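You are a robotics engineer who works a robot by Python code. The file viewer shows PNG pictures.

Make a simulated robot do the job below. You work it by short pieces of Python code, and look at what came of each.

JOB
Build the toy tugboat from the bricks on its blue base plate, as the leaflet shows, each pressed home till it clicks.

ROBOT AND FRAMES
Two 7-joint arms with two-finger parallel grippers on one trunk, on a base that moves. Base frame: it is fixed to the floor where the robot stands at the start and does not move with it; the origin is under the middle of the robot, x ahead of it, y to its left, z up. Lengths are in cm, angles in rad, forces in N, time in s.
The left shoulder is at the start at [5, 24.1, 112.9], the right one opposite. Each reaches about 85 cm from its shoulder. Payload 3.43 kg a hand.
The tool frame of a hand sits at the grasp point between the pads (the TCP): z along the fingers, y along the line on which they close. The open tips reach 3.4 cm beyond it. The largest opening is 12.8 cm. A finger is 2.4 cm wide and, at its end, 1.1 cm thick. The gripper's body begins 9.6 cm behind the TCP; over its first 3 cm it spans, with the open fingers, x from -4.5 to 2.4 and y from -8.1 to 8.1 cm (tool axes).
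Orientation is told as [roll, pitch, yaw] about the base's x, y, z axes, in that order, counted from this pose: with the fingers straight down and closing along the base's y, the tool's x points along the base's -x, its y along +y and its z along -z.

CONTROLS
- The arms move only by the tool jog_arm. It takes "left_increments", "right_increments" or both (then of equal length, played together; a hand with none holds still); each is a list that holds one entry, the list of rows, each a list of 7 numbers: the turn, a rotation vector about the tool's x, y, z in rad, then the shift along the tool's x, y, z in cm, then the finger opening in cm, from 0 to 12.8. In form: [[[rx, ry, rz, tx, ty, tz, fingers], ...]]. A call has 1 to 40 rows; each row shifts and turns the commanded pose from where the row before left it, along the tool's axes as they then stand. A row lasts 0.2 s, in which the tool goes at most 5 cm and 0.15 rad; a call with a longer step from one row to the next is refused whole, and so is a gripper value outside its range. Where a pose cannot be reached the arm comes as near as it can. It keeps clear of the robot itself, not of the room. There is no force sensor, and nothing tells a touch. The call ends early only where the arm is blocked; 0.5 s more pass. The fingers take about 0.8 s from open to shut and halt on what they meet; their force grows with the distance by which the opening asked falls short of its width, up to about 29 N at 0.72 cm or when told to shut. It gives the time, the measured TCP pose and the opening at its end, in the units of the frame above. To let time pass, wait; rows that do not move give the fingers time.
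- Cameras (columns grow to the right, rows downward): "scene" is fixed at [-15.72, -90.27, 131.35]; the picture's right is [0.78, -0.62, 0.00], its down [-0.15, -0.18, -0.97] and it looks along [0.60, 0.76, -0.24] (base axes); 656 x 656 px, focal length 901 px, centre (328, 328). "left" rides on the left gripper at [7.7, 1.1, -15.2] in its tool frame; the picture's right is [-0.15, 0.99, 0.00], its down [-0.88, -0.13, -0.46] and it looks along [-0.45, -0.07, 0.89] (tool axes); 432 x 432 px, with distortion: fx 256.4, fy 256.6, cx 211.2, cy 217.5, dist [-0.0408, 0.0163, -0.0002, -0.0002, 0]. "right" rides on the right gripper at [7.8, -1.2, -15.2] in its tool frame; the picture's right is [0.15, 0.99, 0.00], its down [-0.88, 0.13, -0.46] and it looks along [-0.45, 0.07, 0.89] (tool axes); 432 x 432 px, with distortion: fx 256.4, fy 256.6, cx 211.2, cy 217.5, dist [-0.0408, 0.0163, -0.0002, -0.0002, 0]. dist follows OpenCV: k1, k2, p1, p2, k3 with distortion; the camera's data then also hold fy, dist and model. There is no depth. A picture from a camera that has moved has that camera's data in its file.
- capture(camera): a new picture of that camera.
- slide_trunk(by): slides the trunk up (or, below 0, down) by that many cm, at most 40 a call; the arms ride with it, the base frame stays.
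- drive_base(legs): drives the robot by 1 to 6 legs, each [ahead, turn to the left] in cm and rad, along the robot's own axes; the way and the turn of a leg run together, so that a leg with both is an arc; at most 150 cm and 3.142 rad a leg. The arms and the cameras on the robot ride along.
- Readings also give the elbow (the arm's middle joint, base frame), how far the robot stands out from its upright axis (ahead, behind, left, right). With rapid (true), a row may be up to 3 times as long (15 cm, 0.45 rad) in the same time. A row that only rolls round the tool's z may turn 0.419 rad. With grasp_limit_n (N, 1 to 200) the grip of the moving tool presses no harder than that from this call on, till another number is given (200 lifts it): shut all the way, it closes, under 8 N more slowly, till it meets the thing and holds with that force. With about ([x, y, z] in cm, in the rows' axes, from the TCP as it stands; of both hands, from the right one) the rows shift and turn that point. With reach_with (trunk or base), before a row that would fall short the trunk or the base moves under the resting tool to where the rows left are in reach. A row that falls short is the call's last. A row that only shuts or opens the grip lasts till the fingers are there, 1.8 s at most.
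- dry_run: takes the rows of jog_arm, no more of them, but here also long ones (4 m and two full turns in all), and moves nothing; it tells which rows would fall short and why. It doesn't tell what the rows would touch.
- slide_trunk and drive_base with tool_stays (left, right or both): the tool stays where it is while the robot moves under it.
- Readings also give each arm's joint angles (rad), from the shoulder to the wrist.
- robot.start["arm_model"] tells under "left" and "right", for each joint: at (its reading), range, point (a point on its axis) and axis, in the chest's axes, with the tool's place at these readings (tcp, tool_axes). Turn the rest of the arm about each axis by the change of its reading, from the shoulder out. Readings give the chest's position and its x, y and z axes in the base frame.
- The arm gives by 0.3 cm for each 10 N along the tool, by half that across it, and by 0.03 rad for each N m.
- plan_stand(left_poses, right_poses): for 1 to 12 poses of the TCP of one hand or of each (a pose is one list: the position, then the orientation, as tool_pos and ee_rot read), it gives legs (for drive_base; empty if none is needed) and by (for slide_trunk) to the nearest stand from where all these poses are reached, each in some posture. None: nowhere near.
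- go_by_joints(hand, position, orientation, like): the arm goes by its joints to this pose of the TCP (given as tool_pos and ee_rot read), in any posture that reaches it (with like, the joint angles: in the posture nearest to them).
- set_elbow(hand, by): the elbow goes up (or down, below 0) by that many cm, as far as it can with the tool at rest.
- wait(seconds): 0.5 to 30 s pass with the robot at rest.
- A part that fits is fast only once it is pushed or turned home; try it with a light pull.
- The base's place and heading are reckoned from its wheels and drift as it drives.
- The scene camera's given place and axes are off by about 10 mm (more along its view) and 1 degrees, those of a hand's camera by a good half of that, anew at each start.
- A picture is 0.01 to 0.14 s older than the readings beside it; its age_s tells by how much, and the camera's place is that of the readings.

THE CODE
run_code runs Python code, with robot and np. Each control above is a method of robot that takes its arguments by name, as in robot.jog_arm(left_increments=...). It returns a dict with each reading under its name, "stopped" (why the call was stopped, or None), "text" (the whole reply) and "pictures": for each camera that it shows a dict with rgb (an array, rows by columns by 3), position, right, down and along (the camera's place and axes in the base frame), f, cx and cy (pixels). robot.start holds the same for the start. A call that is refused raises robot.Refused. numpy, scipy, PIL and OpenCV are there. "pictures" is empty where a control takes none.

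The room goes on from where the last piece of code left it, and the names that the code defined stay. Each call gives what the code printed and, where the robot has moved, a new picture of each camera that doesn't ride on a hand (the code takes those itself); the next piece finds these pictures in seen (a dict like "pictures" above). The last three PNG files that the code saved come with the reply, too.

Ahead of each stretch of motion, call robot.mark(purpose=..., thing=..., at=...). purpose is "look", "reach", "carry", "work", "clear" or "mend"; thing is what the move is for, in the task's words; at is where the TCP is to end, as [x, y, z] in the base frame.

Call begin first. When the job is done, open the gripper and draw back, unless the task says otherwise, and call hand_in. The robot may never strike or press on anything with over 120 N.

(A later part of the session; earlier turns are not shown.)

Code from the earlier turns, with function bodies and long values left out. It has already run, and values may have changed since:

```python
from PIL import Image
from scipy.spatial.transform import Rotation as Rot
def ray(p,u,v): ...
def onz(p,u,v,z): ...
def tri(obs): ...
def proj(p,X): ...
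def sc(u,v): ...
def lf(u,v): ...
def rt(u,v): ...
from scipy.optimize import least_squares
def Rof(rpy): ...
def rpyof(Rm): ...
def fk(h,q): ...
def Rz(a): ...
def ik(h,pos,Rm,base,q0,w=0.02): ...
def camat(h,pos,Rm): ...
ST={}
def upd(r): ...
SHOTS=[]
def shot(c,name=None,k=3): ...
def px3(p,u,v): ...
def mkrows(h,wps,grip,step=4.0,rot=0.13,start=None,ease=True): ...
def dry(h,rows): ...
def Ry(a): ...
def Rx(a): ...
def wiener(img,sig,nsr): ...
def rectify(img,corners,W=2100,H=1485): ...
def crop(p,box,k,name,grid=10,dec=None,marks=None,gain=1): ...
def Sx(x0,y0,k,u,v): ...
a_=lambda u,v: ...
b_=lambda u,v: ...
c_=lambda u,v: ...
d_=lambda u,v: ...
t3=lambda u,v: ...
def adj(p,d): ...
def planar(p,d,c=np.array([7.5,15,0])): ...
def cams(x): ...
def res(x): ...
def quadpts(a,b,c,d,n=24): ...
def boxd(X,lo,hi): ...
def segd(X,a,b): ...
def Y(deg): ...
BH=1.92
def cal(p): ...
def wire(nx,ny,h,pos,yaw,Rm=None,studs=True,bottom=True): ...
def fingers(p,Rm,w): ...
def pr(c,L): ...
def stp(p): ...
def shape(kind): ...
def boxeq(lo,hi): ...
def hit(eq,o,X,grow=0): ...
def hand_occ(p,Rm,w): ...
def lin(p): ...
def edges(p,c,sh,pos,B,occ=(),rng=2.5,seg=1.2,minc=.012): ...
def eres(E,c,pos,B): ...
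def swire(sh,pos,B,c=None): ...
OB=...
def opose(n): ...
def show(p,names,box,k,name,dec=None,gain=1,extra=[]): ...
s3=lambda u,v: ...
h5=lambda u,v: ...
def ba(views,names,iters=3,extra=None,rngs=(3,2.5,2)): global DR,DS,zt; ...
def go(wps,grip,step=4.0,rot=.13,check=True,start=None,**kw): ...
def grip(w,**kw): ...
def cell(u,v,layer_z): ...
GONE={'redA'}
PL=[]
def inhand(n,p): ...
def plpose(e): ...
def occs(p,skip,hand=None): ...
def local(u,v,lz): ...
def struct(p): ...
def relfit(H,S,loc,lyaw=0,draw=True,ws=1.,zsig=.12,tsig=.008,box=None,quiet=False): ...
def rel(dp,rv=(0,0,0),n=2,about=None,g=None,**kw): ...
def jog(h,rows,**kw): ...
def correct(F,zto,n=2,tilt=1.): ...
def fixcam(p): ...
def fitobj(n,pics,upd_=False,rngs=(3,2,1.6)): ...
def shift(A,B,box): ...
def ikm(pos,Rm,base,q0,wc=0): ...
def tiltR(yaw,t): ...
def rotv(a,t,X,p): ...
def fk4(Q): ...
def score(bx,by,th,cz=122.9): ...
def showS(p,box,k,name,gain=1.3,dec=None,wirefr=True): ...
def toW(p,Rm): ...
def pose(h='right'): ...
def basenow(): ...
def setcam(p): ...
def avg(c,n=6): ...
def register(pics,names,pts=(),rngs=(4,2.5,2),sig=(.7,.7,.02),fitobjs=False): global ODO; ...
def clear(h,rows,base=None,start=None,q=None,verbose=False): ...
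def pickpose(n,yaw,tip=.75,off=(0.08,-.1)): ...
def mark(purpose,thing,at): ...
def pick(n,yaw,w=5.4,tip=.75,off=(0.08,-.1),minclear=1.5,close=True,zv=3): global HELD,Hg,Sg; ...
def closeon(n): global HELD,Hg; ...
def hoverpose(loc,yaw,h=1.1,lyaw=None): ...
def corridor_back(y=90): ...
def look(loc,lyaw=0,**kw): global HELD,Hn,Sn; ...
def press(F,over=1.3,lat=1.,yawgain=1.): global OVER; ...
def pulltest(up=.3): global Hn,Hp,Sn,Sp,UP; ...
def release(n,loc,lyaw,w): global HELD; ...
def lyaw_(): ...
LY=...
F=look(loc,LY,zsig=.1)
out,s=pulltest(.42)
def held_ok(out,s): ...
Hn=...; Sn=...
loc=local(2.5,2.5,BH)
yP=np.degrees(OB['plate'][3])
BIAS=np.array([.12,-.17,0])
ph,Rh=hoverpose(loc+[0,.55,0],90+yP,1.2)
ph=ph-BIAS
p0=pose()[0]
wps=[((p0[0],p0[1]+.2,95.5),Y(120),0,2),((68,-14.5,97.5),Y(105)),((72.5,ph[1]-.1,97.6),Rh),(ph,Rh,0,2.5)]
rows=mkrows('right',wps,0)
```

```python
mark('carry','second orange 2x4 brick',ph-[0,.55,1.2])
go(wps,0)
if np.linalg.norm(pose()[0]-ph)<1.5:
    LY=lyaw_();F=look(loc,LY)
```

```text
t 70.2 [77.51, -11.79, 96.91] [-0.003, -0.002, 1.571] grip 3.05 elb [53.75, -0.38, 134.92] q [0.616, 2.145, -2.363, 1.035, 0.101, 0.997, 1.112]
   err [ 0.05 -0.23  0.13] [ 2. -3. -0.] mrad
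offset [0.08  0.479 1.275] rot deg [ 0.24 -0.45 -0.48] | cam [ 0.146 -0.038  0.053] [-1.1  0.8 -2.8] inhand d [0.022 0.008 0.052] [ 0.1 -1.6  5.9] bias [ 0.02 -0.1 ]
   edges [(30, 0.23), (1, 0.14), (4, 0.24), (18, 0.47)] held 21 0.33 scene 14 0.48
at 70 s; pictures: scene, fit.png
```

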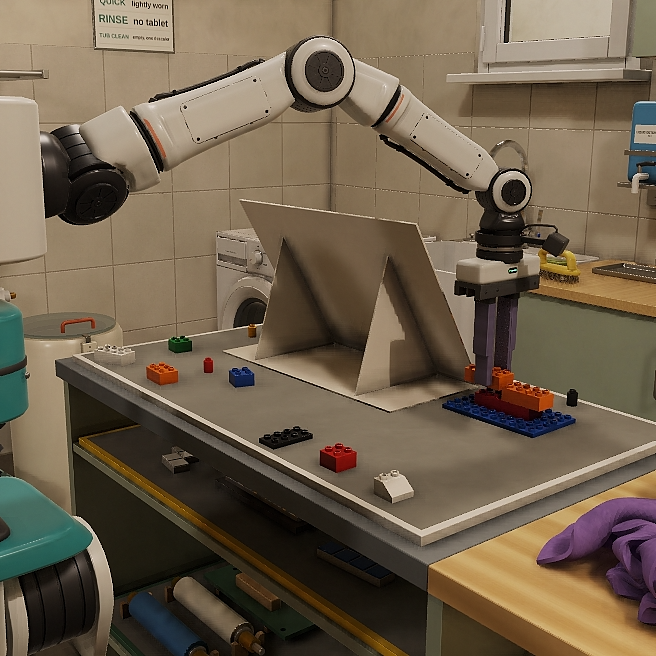

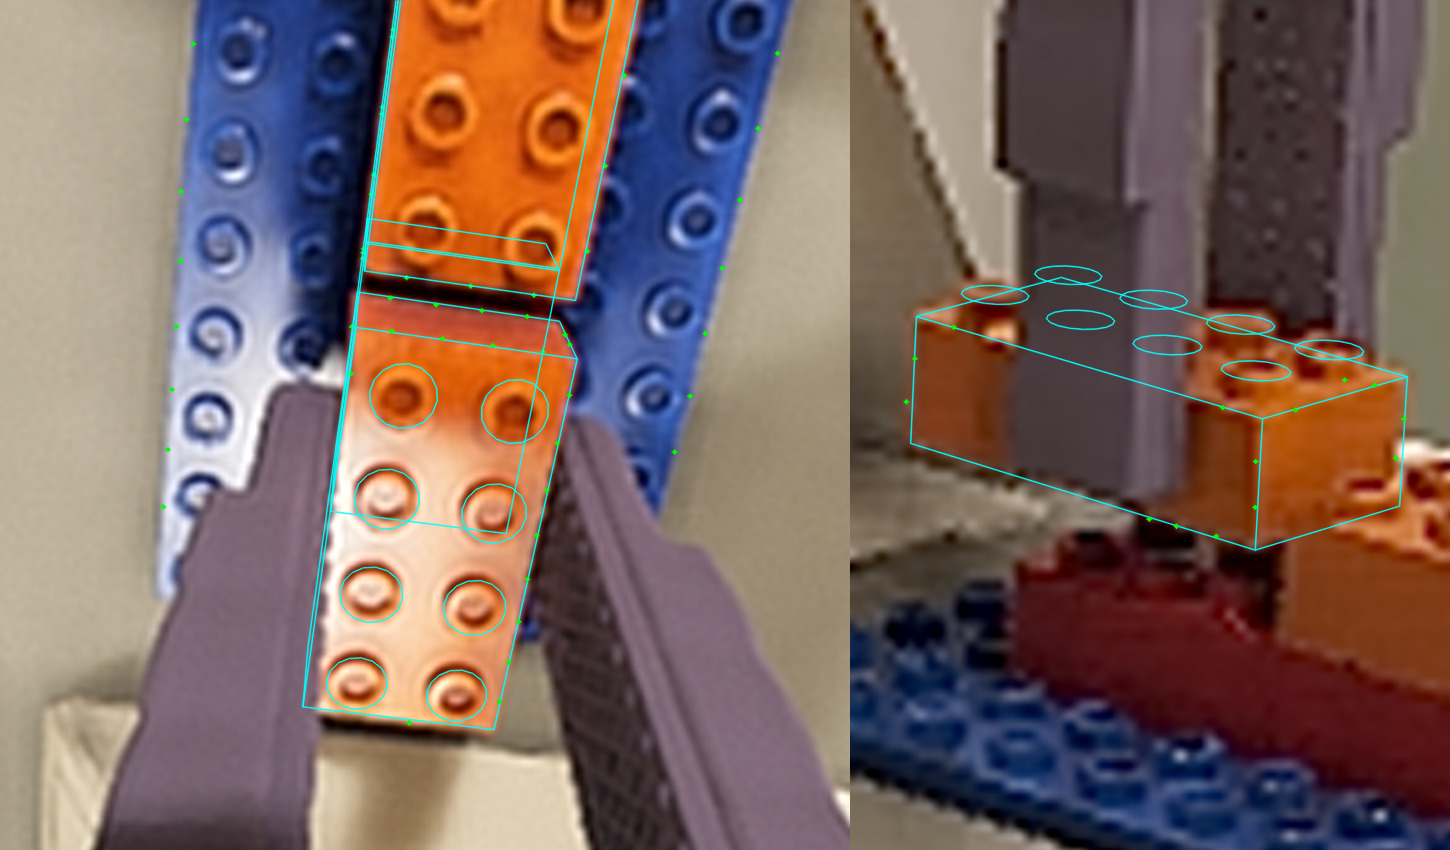

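```python
HELD=F['held']
correct(F,0.62)
F=look(loc,LY)
```

```text
t 70.8 [77.37, -12.11, 96.31] [0.003, 0.004, 1.581] grip 3.05 elb [53.89, -0.59, 134.74] q [0.641, 2.133, -2.388, 1.021, 0.098, 0.997, 1.103]
   moved [-0.13 -0.32 -0.6 ] asked [-0.03 -0.46 -0.65] turned [-6.  6. 10.] asked [-4.  8.  8.]
offset [-0.067  0.092  0.73 ] rot deg [-0.58 -0.09 -0.07] | cam [ 0.13  -0.002  0.137] [-10.1   0.7  -4.2] inhand d [ 0.013 -0.011 -0.003] [-0.5  0.1  1.1] bias [0.1  0.06]
   edges [(31, 0.17), (0, None), (6, 0.21), (13, 0.27)] held 20 0.29 scene 15 0.58
at 71 s; pictures: scene, fit.png
```

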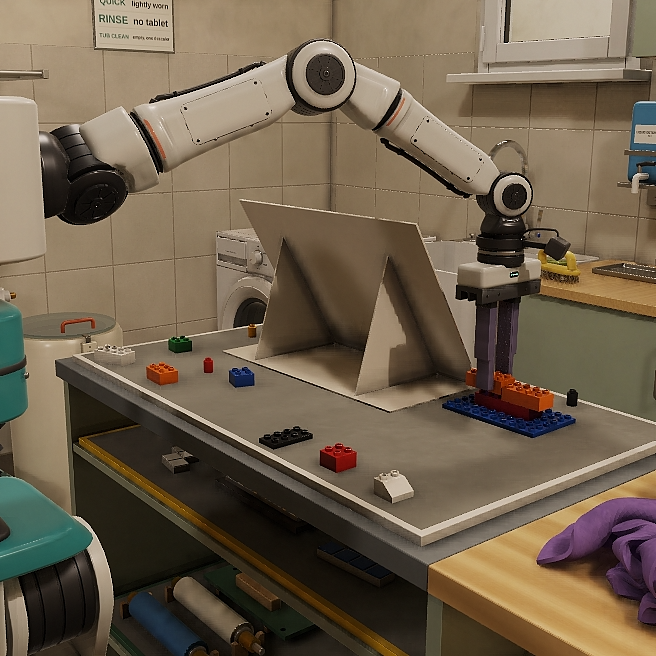

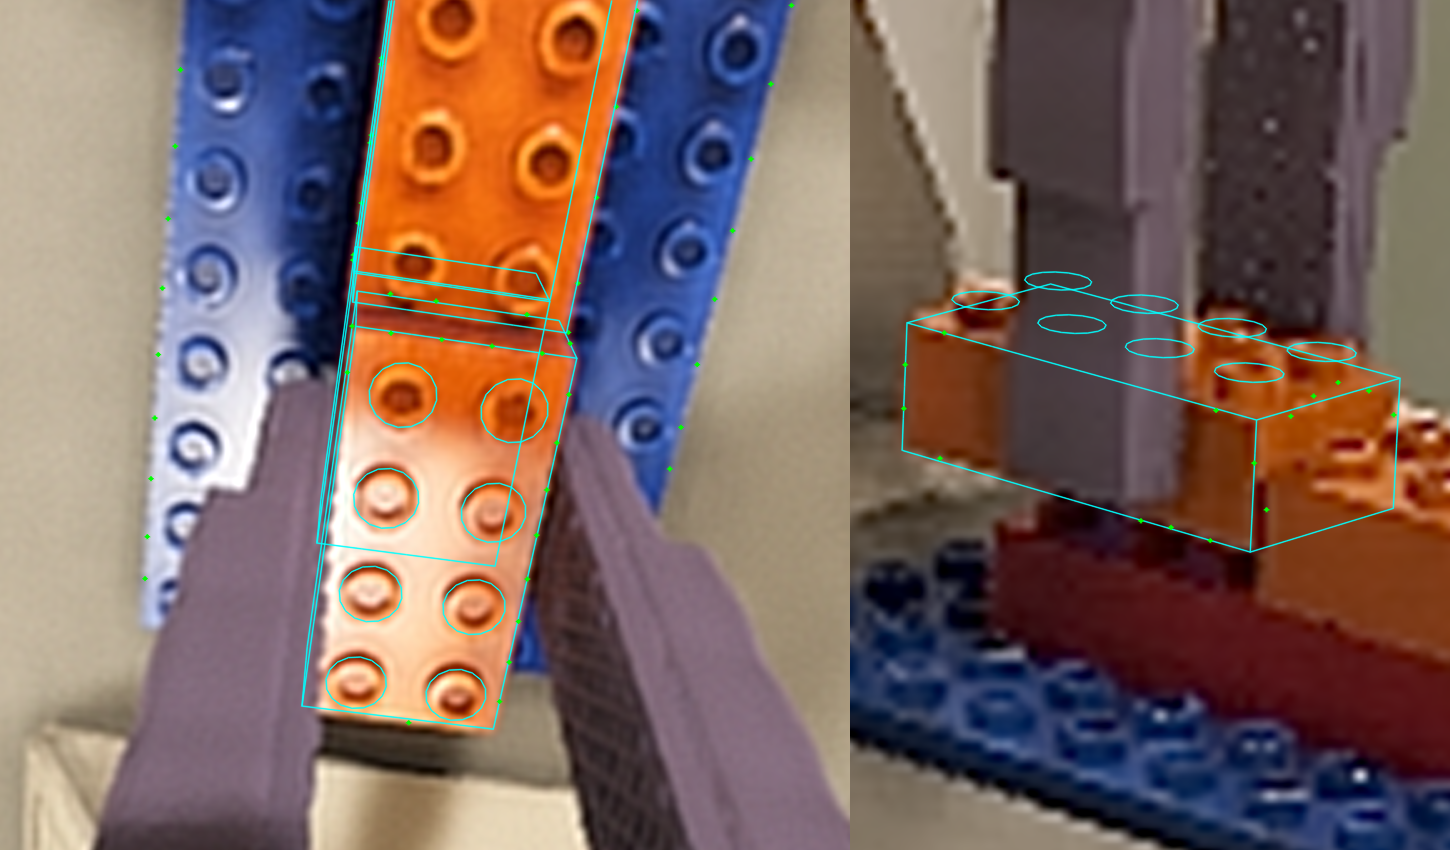

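```python
Sprev=[p for p in SHOTS if p['cam']=='scene'][-2]
fitobj('plate',[Sprev]);fitobj('plate',[Sn])
for b in [(440,395,470,418),(520,420,550,440),(555,405,580,428),(525,385,556,412)]: print(shift(Sprev,Sn,b))
a=showS(Sprev,(435,360,585,445),8,None);b=showS(Sn,(435,360,585,445),8,None);Image.fromarray(np.vstack([a,b])).save('a.png')
c=F['c'];M=[]
for s_,pos,B,k in struct(Hn): M+=swire(s_,pos,B,c) if (k=='plate' or k is PL[-1]) else []
crop(Hn,(130,0,340,260),5,'b',marks=M,dec=(1,.01));
```

```text
plate [ 77.9  -13.57] 1.3 [(42, 0.15)]
plate [ 77.9  -13.58] 1.32 [(42, 0.15)]
(array([-0.06, -0.01], dtype=float32), 0.995)
(array([ 0.05, -0.02], dtype=float32), 0.998)
(array([-0.  ,  0.04], dtype=float32), 0.998)
(array([-0.01, -0.02], dtype=float32), 0.999)
at 71 s; pictures: a.png, b.png
```

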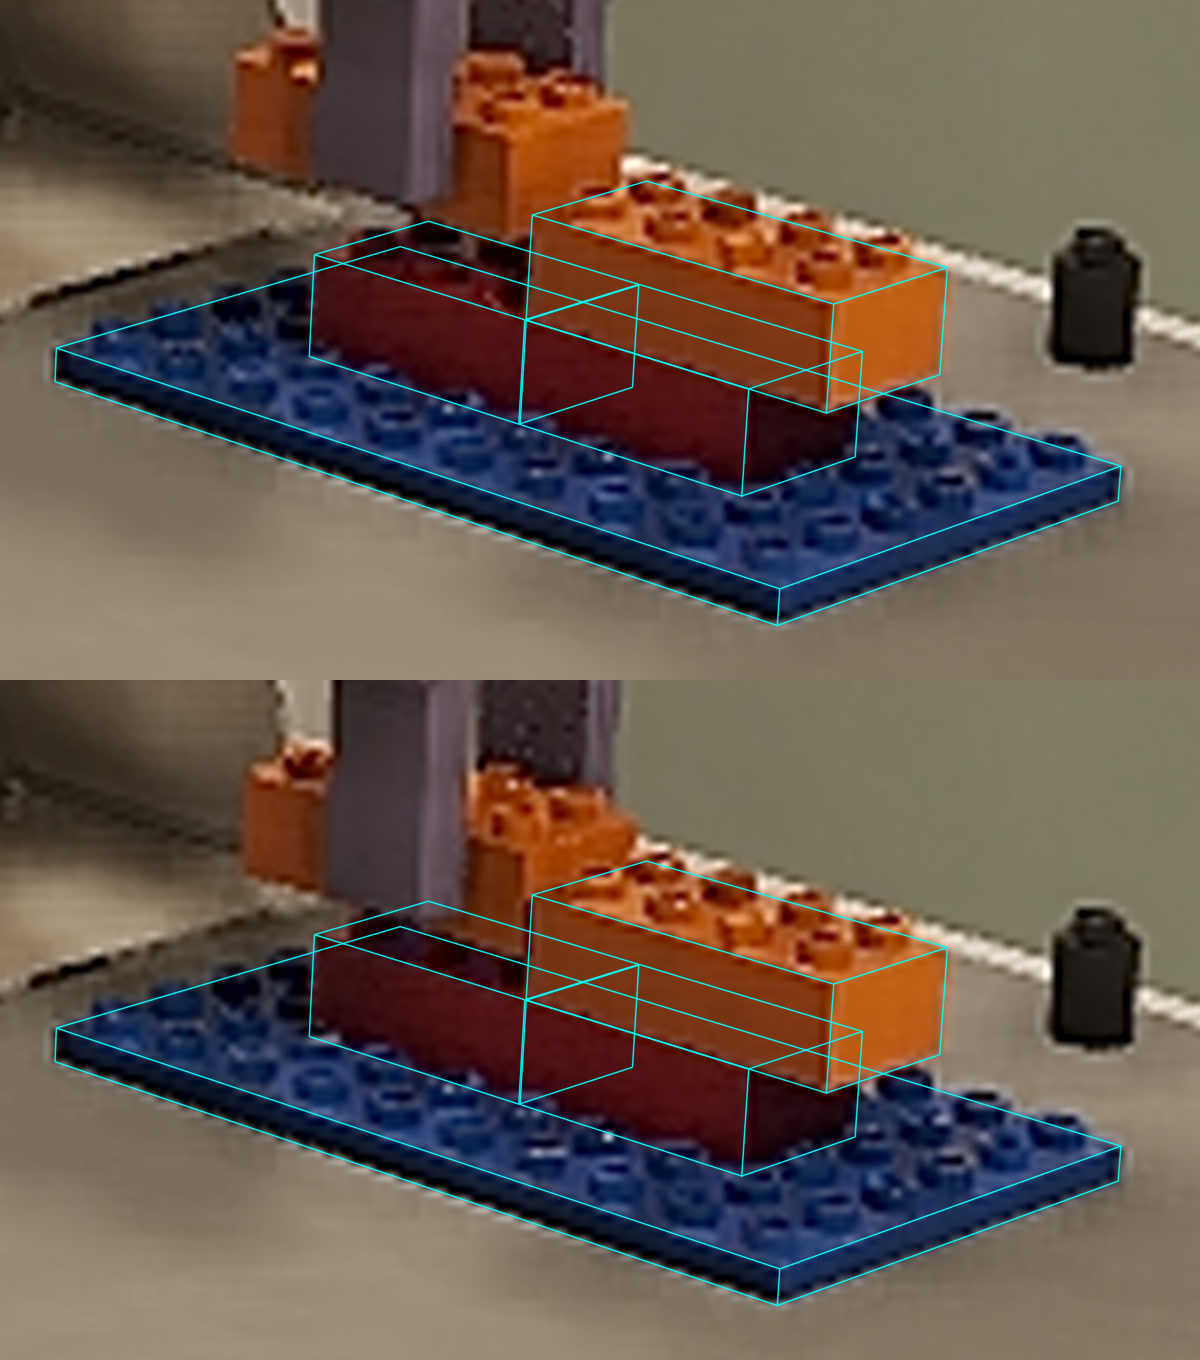

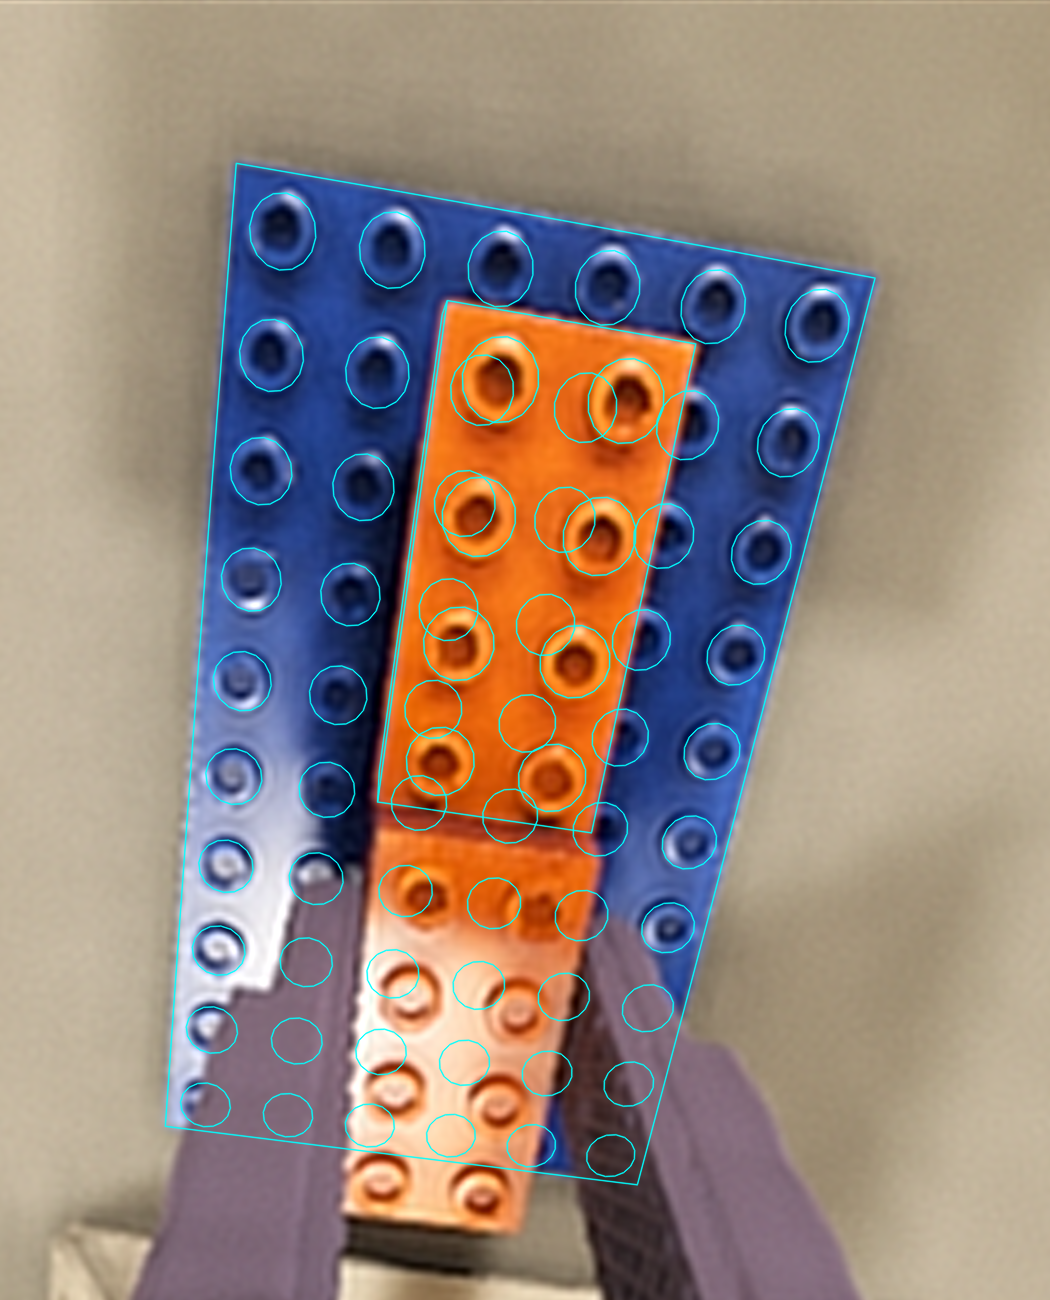

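```python
def rob(r): return np.sign(r)*np.sqrt(np.log1p(r*r))
def relfit(H,S,loc,lyaw=0,draw=True,ws=1.,zsig=.06,tsig=.003,quiet=False,ysig=.02,xy=(.2,.1)):
    sh,t,Bh=H['held'];pp,Rm=stp(H);c0_=cal(H);cs=cal(S) if S is not None else None
    C0=np.stack([c0_['right'],c0_['down'],c0_['along']],1)
    def unpack(x):
        dR=Rot.from_rotvec(x[3:6]).as_matrix();piv=pp+Rm@t
        c=dict(c0_);c['position']=piv+x[:3]+dR@(c0_['position']-piv);c['right'],c['down'],c['along']=(dR@C0).T
        p2=piv+x[:3]+dR@(pp-piv);R2=dR@Rm
        return c,p2,R2,p2+R2@(t+x[6:9]),R2@Rot.from_rotvec(x[9:12]).as_matrix()@Bh
    x=np.zeros(14);x[:3]=BIAS;x0=x.copy();w=H['st']['right_grip_width']
    for rng in (3.5,2.5,2,1.6):
        c,p2,R2,bp,bB=unpack(x);Hh=dict(H,held=(sh,R2.T@(bp-p2),R2.T@bB));Hh['lin']=lin(H)
        so=[(s_['eq'],pos,B,0) for s_,pos,B,k in struct(H)]
        ES=[(pos,B,edges(Hh,c,s_,pos,B,occs(Hh,k,(p2,R2)),rng=rng)) for s_,pos,B,k in struct(H)]
        EH=edges(Hh,c,sh,bp,bB,[(e,a,b,-.12) for e,a,b,_ in hand_occ(p2,R2,w)]+so,rng=rng,seg=.8)
        EB=edges(S,cs,sh,bp,bB,occs(Hh,'held',(p2,R2)),rng=min(rng,2.5),seg=.8) if S is not None else []
        def f(x):
            c,p2,R2,bp,bB=unpack(x);r=[]
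            for pos,B,E in ES:
                if E: r.append(rob((eres(E,c,pos,B)+x[12]*np.array([e[3]*e[4] for e in E]))/.35))
            if EH: r.append(rob((eres(EH,c,bp,bB)+x[13]*np.array([e[3]*e[4] for e in EH]))/.35))
            if EB: r.append(ws*rob(eres(EB,cs,bp,bB)/.35))
            r.append((x-x0)/[.25,.25,.1,.0015,.0015,.012,xy[0],xy[1],zsig,tsig,tsig,ysig,.2,.2])
            return np.concatenate(r)
        s=least_squares(f,x,x_scale='jac');x=s.x
    c,p2,R2,bp,bB=unpack(x);P0,B0=opose('plate')
    d=B0.T@(bp-P0)-loc;rv=Rot.from_matrix(B0.T@bB@Rz(lyaw).T).as_rotvec()
    if sh['kind']=='round':
        zz=(B0.T@bB)[:,2];rv=np.array([-zz[1],zz[0],0])
    rms=lambda r: round(float(np.sqrt((r**2).mean())),2) if len(r) else None
    if not quiet:
        with np.printoptions(precision=3): print('offset',d,'rot deg',np.degrees(rv).round(2),'| cam',x[:3],(x[3:6]*1e3).round(1),'inhand d',x[6:9],(x[9:12]*1e3).round(1),'bias',x[12:].round(2))
        print('   edges',[(len(E),rms(eres(E,c,pos,B))) for pos,B,E in ES],'held',len(EH),rms(eres(EH,c,bp,bB)),'scene',len(EB),rms(eres(EB,cs,bp,bB)) if EB else None)
    if draw:
        M=swire(sh,bp,bB,c)+[e[2] for e in EH]
        for pos,B,E in ES: M+=[e[2] for e in E]
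        for s_,pos,B,k in struct(H)[-2:]: M+=[m for m in swire(s_,pos,B,c) if len(m)<10]
        a=crop(H,(135,100,305,270),5,None,marks=M,dec=(1,.01))
        if S is not None:
            u=proj(cs,bp+[0,0,.8])[0].round();M=swire(sh,bp,bB,cs)+[e[2] for e in EB]
            a=np.hstack([a,crop(S,(u[0]-30,u[1]-42.5,u[0]+30,u[1]+42.5),10,None,marks=M,gain=1.4)])
        Image.fromarray(a).save('fit.png')
    return dict(d=d,rv=rv,bp=bp,bB=bB,p=p2,R=R2,held=(sh,R2.T@(bp-p2),R2.T@bB),x=x,c=c)
F=relfit(Hn,Sn,loc,LY,draw=False)
```

```text
offset [-0.079  0.074  0.752] rot deg [-0.01 -0.13 -0.03] | cam [ 0.127 -0.033  0.155] [-0.8  0.3 -4.4] inhand d [-0.    -0.003 -0.008] [-0.3 -0.6  0.1] bias [ 0.03 -0.04]
   edges [(31, 0.17), (0, None), (6, 0.2), (13, 0.48)] held 17 0.21 scene 17 0.62
at 71 s; pictures: none, as the robot has not moved
```

```python
mark('work','second orange 2x4 brick',pose()[0]-[0,0,.7])
F['d'][2]=.7
press(F,1.3)
F=look(loc,LY,zsig=.1);fitobj('plate',[Sn]);
```

```text
t 72.5 [77.55, -12.19, 95.56] [-0.005, 0.004, 1.576] grip 3.06 elb [54.41, -0.64, 133.67] q [0.686, 2.11, -2.431, 0.991, 0.105, 0.993, 1.101]
   sank 0.75 expected 0.7
offset [0.005 0.043 0.027] rot deg [ 0.07 -0.52 -0.15] | cam [ 0.056 -0.049  0.049] [-0.5  0.8 -5.3] inhand d [-0.073 -0.005  0.01 ] [ 0.  -0.2 -3.5] bias [ 0.07 -0.03]
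   edges [(30, 0.18), (0, None), (5, 0.1), (13, 0.61)] held 15 0.13 scene 13 0.46
plate [ 77.9  -13.58] 1.47 [(42, 0.17)]
at 72 s; pictures: scene, fit.png
```

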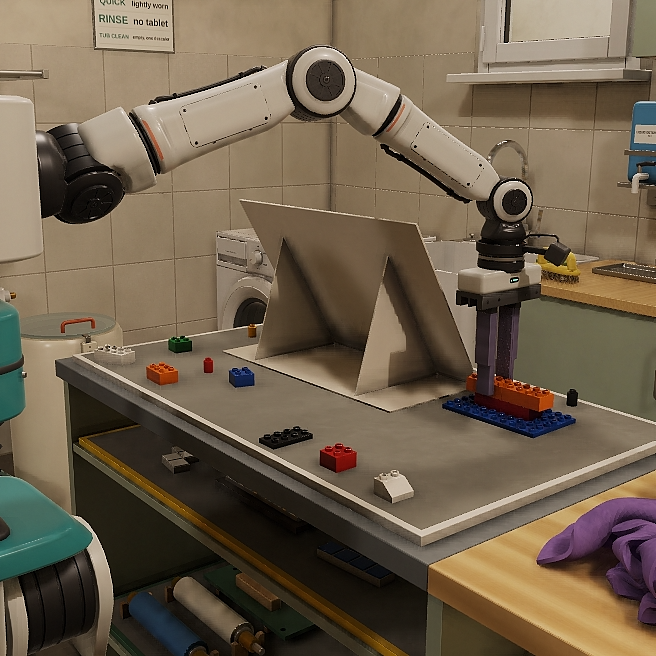

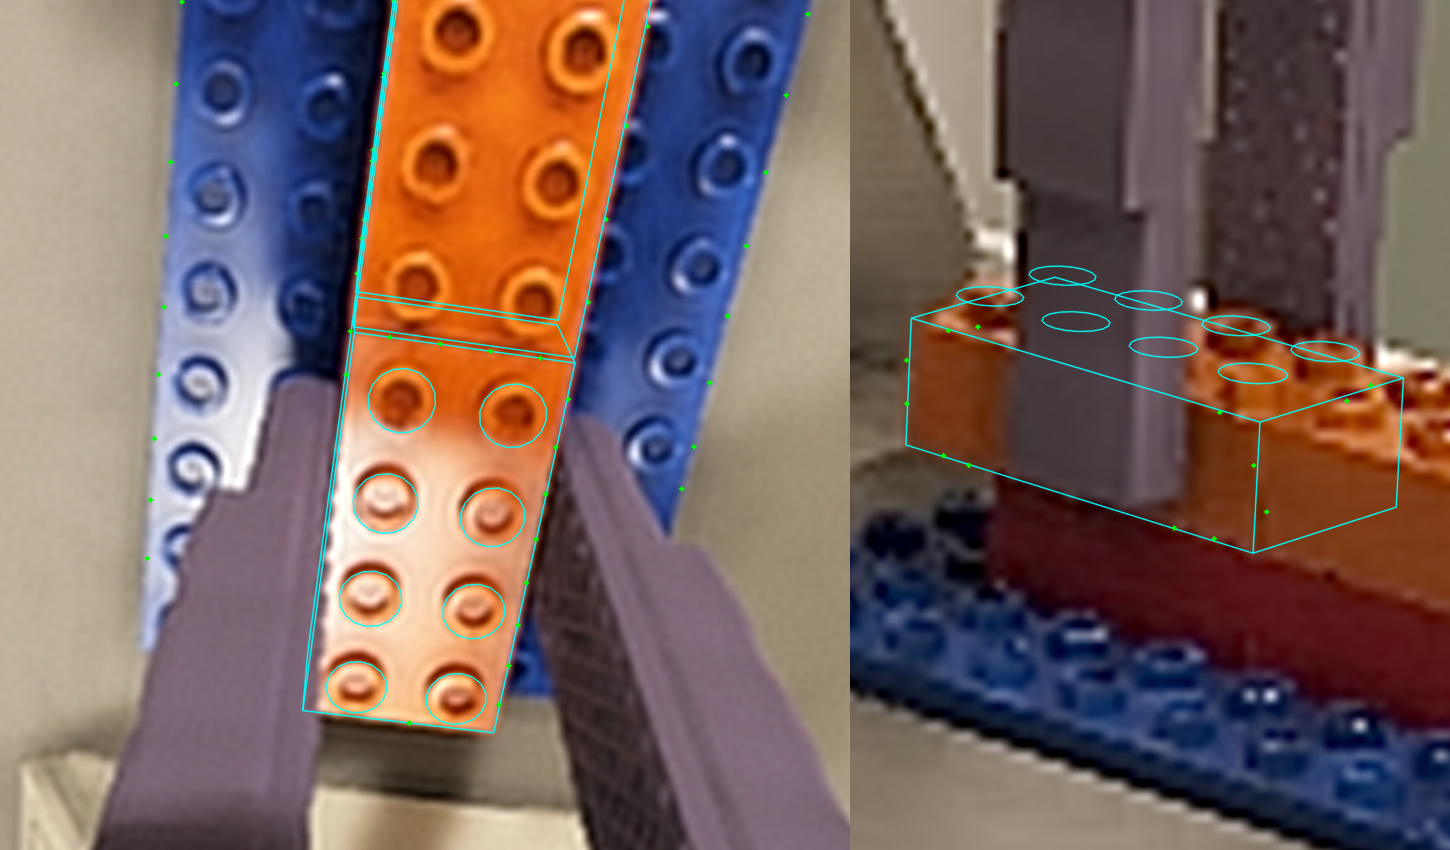

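```python
out,s=pulltest(.4)
def corridor_out(w=5): return [((68,-11,97.3),Y(90),w),((63.6,-7,96),Y(90),w,3),((62.4,-1,95.6),Y(90),w,3),((61.9,9,95.6),Y(91),w,3),((60.5,19,96.5),Y(95),w,3.5)]
if held_ok(out,s):
    mark('clear','second orange 2x4 brick',pose()[0]+[0,0,3])
    UP=.25;release('orB',loc,LY,4.6)
    p0=pose()[0];yW=90+np.degrees(OB['white'][3])
    wps=[((p0[0],p0[1],98.4),Y(91),4.6,2),((73,-11,98.5),Y(90.5),4.6)]+corridor_out(4.4)+[((55,33,97.3),Y(101),5),((47.1,44.8,97),Y(yW),5.4)]
    rows=mkrows('right',wps,5.4);print(dry('right',rows));clear('right',rows)
```

```text
t 73.5 [77.64, -12.27, 95.84] [0.003, 0.004, 1.581] grip 3.05 elb [54.37, -0.81, 134.17] q [0.66, 2.122, -2.409, 1.005, 0.101, 0.997, 1.101]
hand rose 0.28 plate corners in scene px [(array([ 0.44, -1.15], dtype=float32), 0.918), (array([ 0.14, -1.02], dtype=float32), 0.981), (array([ 0.54, -0.55], dtype=float32), 0.967)]
plate in hand picture (array([ 0.  , -0.03], dtype=float32), 0.997)
t 74.3 [77.54, -12.14, 95.67] [0.003, 0.004, 1.581] grip 4.57 elb [54.3, -0.56, 133.52] q [0.665, 2.119, -2.412, 1.005, 0.101, 0.993, 1.1]
every row is in reach
clear fingers,body,cam,wrist,forearm,-ikerr [ 1.02  1.5   3.27  3.04  4.01 -0.  ] at [ 9  5  7  6  6 14] q_end [-0.55  2.52 -0.25  1.84 -0.62  0.66  2.8 ] elb [ 45.03  25.12 143.24]
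at 74 s; pictures: scene
```

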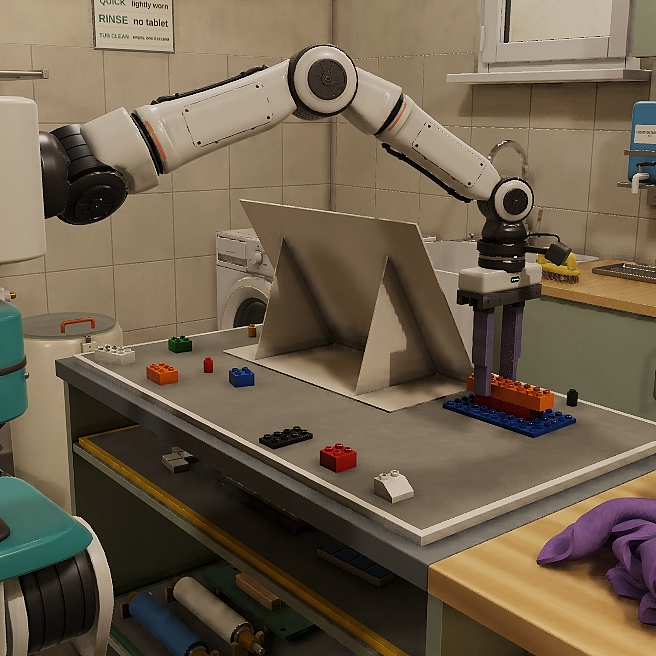

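```python
def corridor_out(w=5): return [((68,-11.5,97.3),Y(90),w),((63,-8.3,96),Y(90),w,3),((61.8,-1,95.8),Y(90),w,3),((61.4,9,95.8),Y(91),w,3),((60.3,19,96.5),Y(95),w,3.5)]
def corridor_back(y=90): return [((60.3,19,96.6),Y(y+5)),((61.5,9,95.8),Y(y),0,3),((62,-2,95.8),Y(y),0,3),((63.8,-10.5,96.8),Y(y),0,3)]
wps=[((p0[0],p0[1],98.4),Y(91),4.6,2),((73,-11.2,98.5),Y(90.5),4.6)]+corridor_out(4.4)+[((55,33,97.3),Y(101),5),((47.1,44.8,97),Y(yW),5.4)]
rows=mkrows('right',wps,5.4);clear('right',rows)
mark('reach','white 2x4 brick',[46.9,45.4,93.2])
go(wps,5.4)
Hn=avg('right',4);Sn=avg('scene',3)
fitobj('plate',[Sn],True);fitobj('white',[Hn]);fitobj('green',[Hn]);
show(Hn,[n for n in OB if n not in GONE],(60,0,380,280),3,'a',dec=(1,.01));showS(Sn,(435,360,585,445),7,'b');
```

```text
clear fingers,body,cam,wrist,forearm,-ikerr [ 1.63  2.39  3.79  3.75  4.67 -0.  ] at [10  5  8  7  7 14] q_end [-0.55  2.52 -0.25  1.84 -0.62  0.66  2.8 ] elb [ 45.03  25.12 143.24]
t 79.6 [48.0, 44.23, 97.18] [0.002, 0.0, 1.849] grip 5.37 elb [44.24, 25.37, 143.6] q [-0.559, 2.569, -0.279, 1.834, -0.511, 0.648, 2.719]
   err [-0.09  0.04  0.18] [-1.  2.  0.] mrad
plate [ 77.99 -13.59] 1.59 [(41, 0.18)]
white [47.05 45.36] 18.0 [(23, 0.25)]
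green [59.42 45.03] -6.55 [(23, 0.21)]
code12:15: RuntimeWarning: invalid value encountered in cast
  else: cv2.polylines(out,[(m*16).astype(np.int32)],False,(0,255,255),1,cv2.LINE_AA,4)
at 80 s; pictures: scene, a.png, b.png
```

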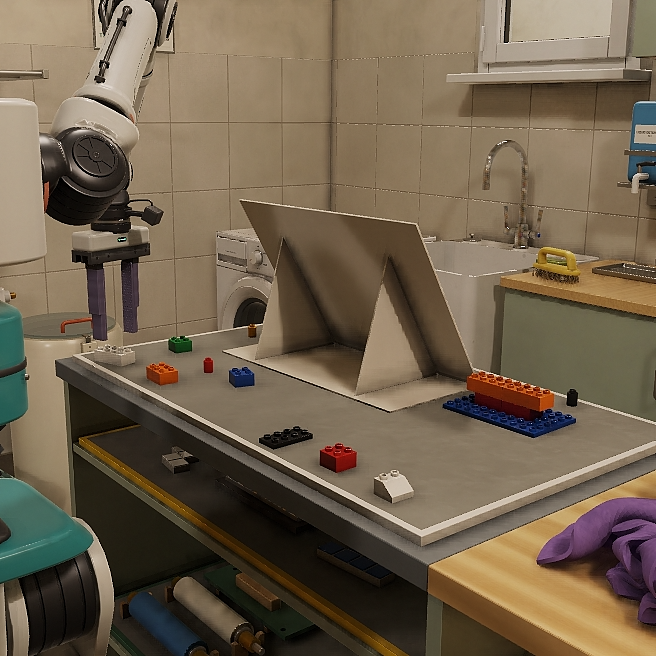

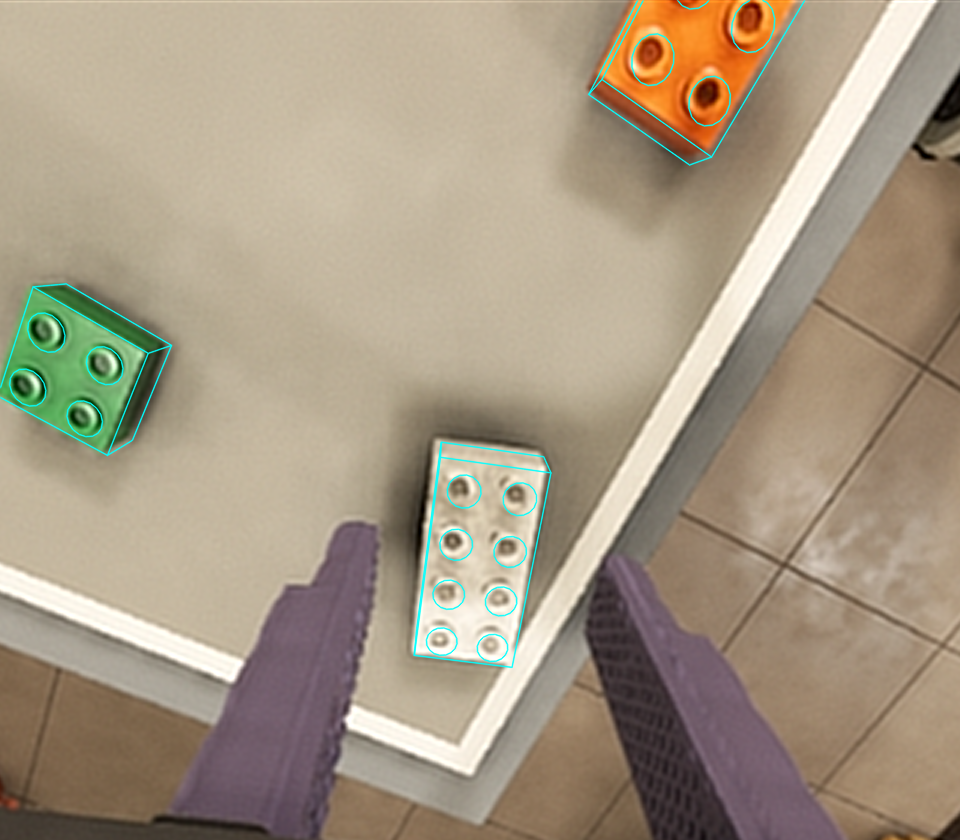

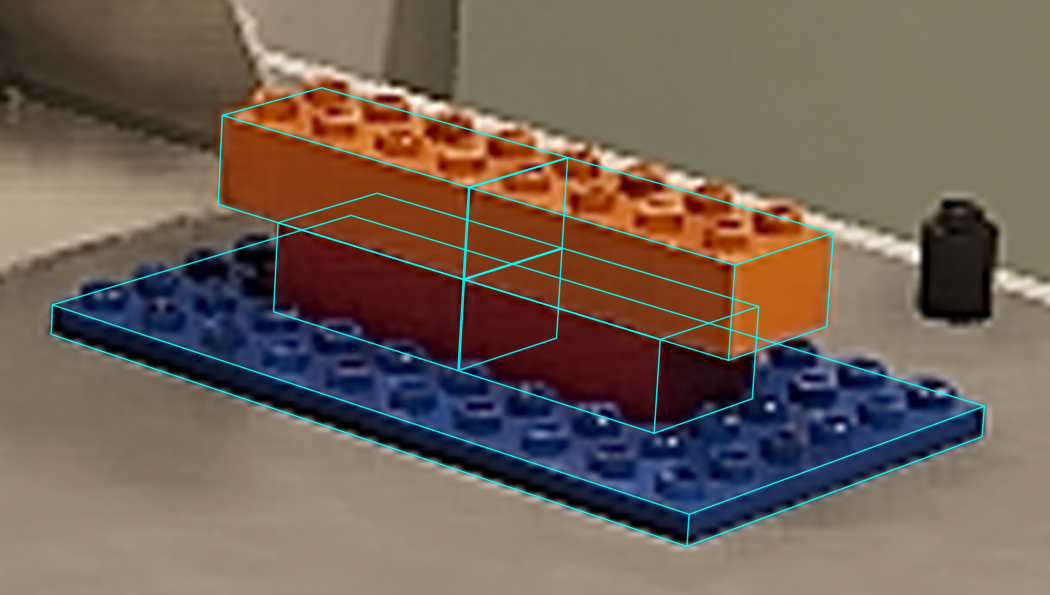

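```python
fitobj('white',[Hn],True);fitobj('green',[Hn],True)
pick('white',90+np.degrees(OB['white'][3]),w=5.2,tip=.6)
loc=local(4.5,2.5,2*BH);yP=np.degrees(OB['plate'][3]);BIAS=np.array([.12,-.08,0.03])
ph,Rh=hoverpose(loc,90+yP,1.1);ph=ph-BIAS;p0=pose()[0]
wps=[((p0[0]+.3,p0[1]-.3,95.8),Y(108),0,2),((51,40,97.3),Y(105)),((56,31,97.4),Y(100))]+corridor_back()+[((70,-13,99.3),Rh,0,3),(ph+[-2.5,0,.4],Rh,0,3),(ph,Rh,0,2.5)]
rows=mkrows('right',wps,0);print(dry('right',rows));clear('right',rows);print(ph)
if 2.9<ST['right_grip_width']<3.2:
    mark('carry','white 2x4 brick',ph-[0,0,1.1])
    go(wps,0)
    if np.linalg.norm(pose()[0]-ph)<1.5:
        LY=lyaw_();F=look(loc,LY)
```

```text
white [47.05 45.36] 18.0 [(23, 0.25)]
green [59.42 45.03] -6.55 [(23, 0.21)]
clear fingers,body,cam,wrist,forearm,-ikerr [20.47 16.52 14.64 18.74 18.69 -0.  ] at [2 0 0 0 2 0] q_end [-0.68  2.51 -0.21  1.8  -0.62  0.58  2.8 ] elb [ 45.24  27.62 140.79]
t 80.8 [48.11, 44.69, 93.0] [-0.003, 0.003, 1.866] grip 5.21 elb [45.94, 27.25, 140.79] q [-0.689, 2.517, -0.216, 1.799, -0.606, 0.572, 2.779]
   err [ 0.18 -0.1  -0.  ] [-2. -4.  2.] mrad
white [47.1  45.27] 18.05 [(21, 0.33)]
in hand before closing [-0.04  0.    3.99]
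t 81.4 [48.13, 44.69, 92.99] [-0.003, 0.003, 1.866] grip 3.09 elb [45.94, 27.25, 140.79] q [-0.689, 2.517, -0.216, 1.799, -0.606, 0.572, 2.779]
squared by 0.05
every row is in reach
clear fingers,body,cam,wrist,forearm,-ikerr [ 2.11  2.5   3.66  3.61  4.54 -0.  ] at [12 16 14 15 15 13] q_end [ 0.78  2.22 -2.37  0.94 -0.09  1.08  1.15] elb [ 52.53  -2.88 134.53]
[ 77.77 -13.55  98.55]
t 86.8 [77.38, -14.94, 98.17] [0.004, -0.001, 1.571] grip 3.08 elb [51.79, -4.92, 133.97] q [0.843, 2.251, -2.335, 0.935, -0.204, 1.089, 1.204]
   err [-0.17 -0.16 -0.38] [ 1.  4. -7.] mrad
offset [-0.338 -0.038  0.805] rot deg [0.1  0.36 0.13] | cam [ 0.039 -0.04   0.125] [-0.4  0.  -2.9] inhand d [-0.07   0.004  0.014] [  0.2   1.8 -12.6] bias [-0.05  0.14]
   edges [(27, 0.17), (0, None), (0, None), (10, 0.32), (1, 0.08)] held 22 0.29 scene 21 0.46
at 87 s; pictures: scene, g.png, fit.png
```

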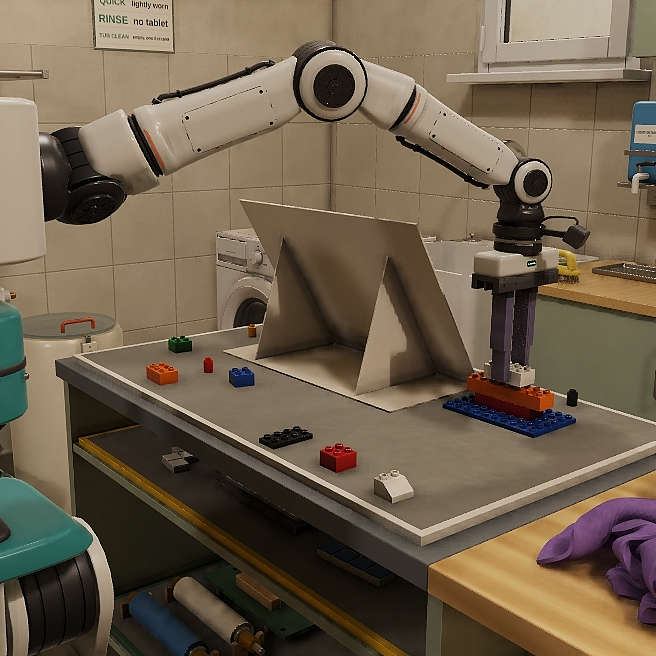

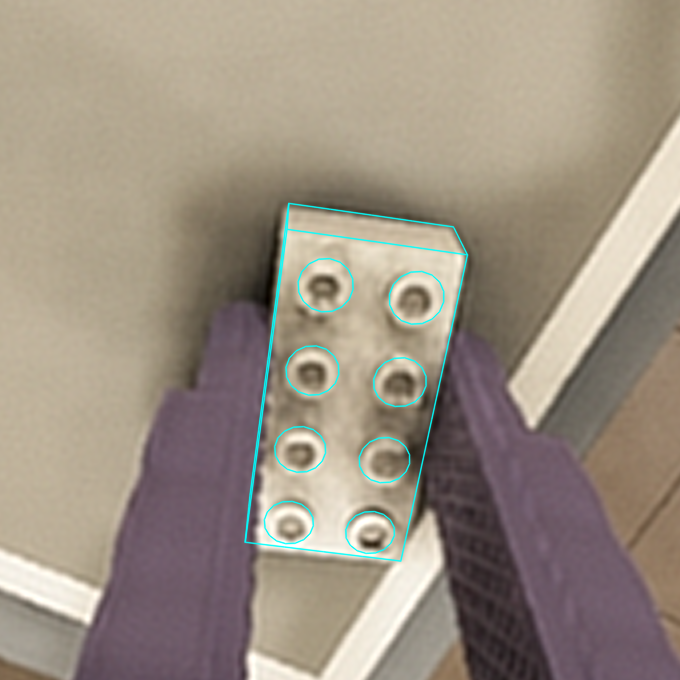

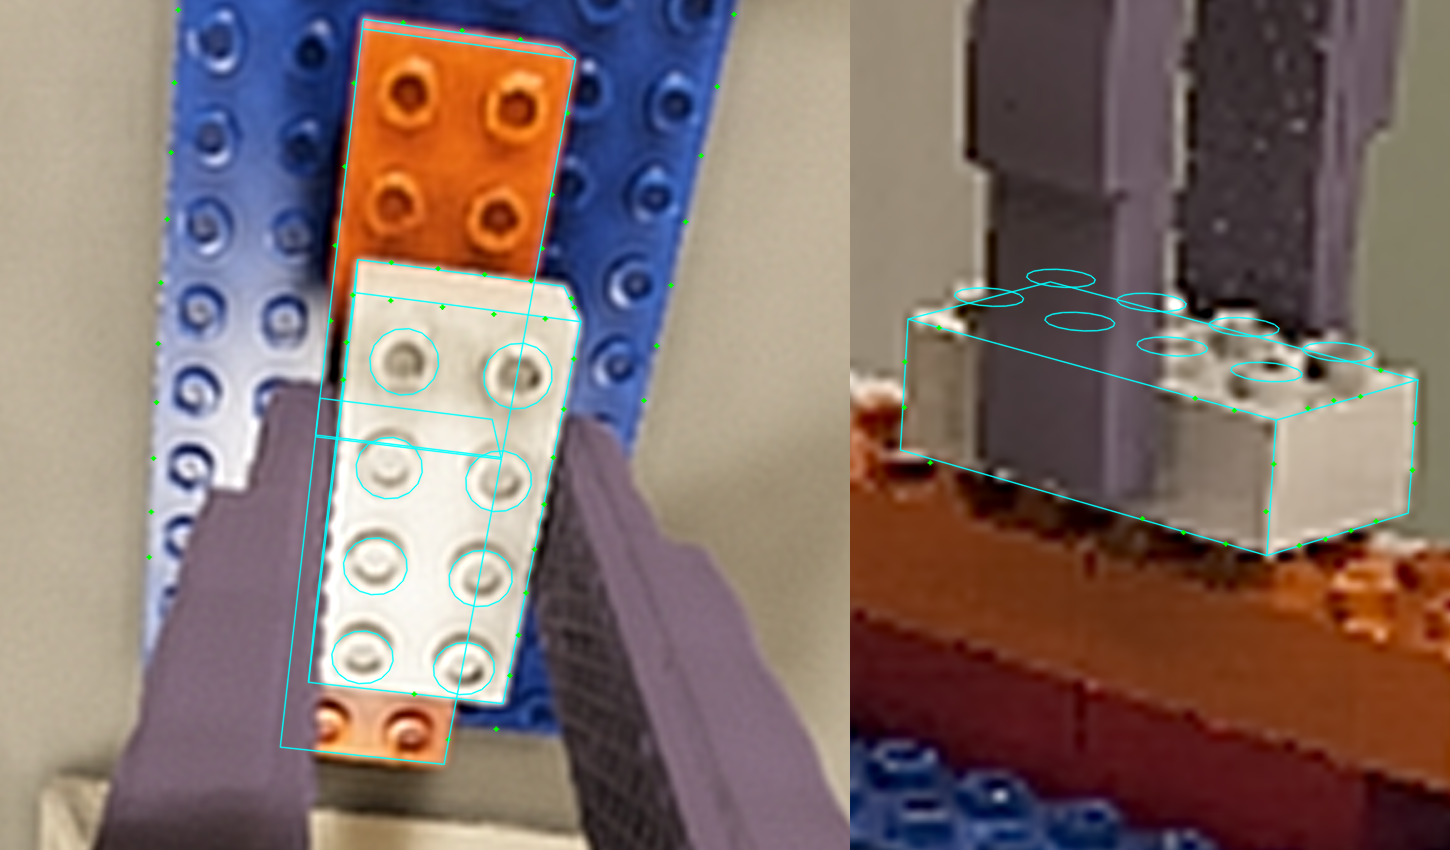

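```python
HELD=F['held']
correct(F,0.65,tilt=.5)
F=look(loc,LY,draw=False)
if np.abs(F['d'][:2]).max()<.16 and abs(F['rv'][2])<.02 and F['d'][2]>.42:
    mark('work','white 2x4 brick',pose()[0]-[0,0,F['d'][2]])
    press(F,1.6)
    F=look(loc,LY,zsig=.1);fitobj('plate',[Sn]);
```

```text
t 87.6 [77.6, -14.85, 98.01] [0.004, -0.003, 1.571] grip 3.08 elb [52.08, -4.72, 133.82] q [0.855, 2.239, -2.344, 0.913, -0.204, 1.098, 1.206]
   moved [ 0.22  0.09 -0.16] asked [ 0.32  0.05 -0.16] turned [2. 0. 0.] asked [-1. -3. -2.]
offset [ 0.009 -0.027  0.68 ] rot deg [0.09 0.36 0.16] | cam [ 0.067 -0.067  0.162] [-0.7 -0.  -3.6] inhand d [ 0.017  0.012 -0.013] [ 0.   0.1 -1.4] bias [-0.04 -0.01]
   edges [(25, 0.18), (0, None), (2, 0.2), (8, 0.25), (2, 0.37)] held 21 0.29 scene 21 0.38
t 89.1 [77.68, -14.98, 97.72] [-0.01, -0.002, 1.568] grip 3.09 elb [52.49, -4.85, 133.02] q [0.89, 2.229, -2.37, 0.894, -0.202, 1.087, 1.201]
   sank 0.29 expected 0.68
offset [ 0.054 -0.099  0.452] rot deg [ 0.14 -0.44 -0.14] | cam [0.038 0.013 0.135] [-0.5 -0.1 -2.2] inhand d [ 0.     0.006 -0.073] [ 0.2 -1.   3.4] bias [0.01 0.08]
   edges [(25, 0.18), (0, None), (2, 0.07), (8, 0.26), (2, 0.41)] held 21 0.27 scene 21 0.58
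plate [ 77.99 -13.6 ] 1.6 [(42, 0.2)]
at 89 s; pictures: scene, fit.png
```

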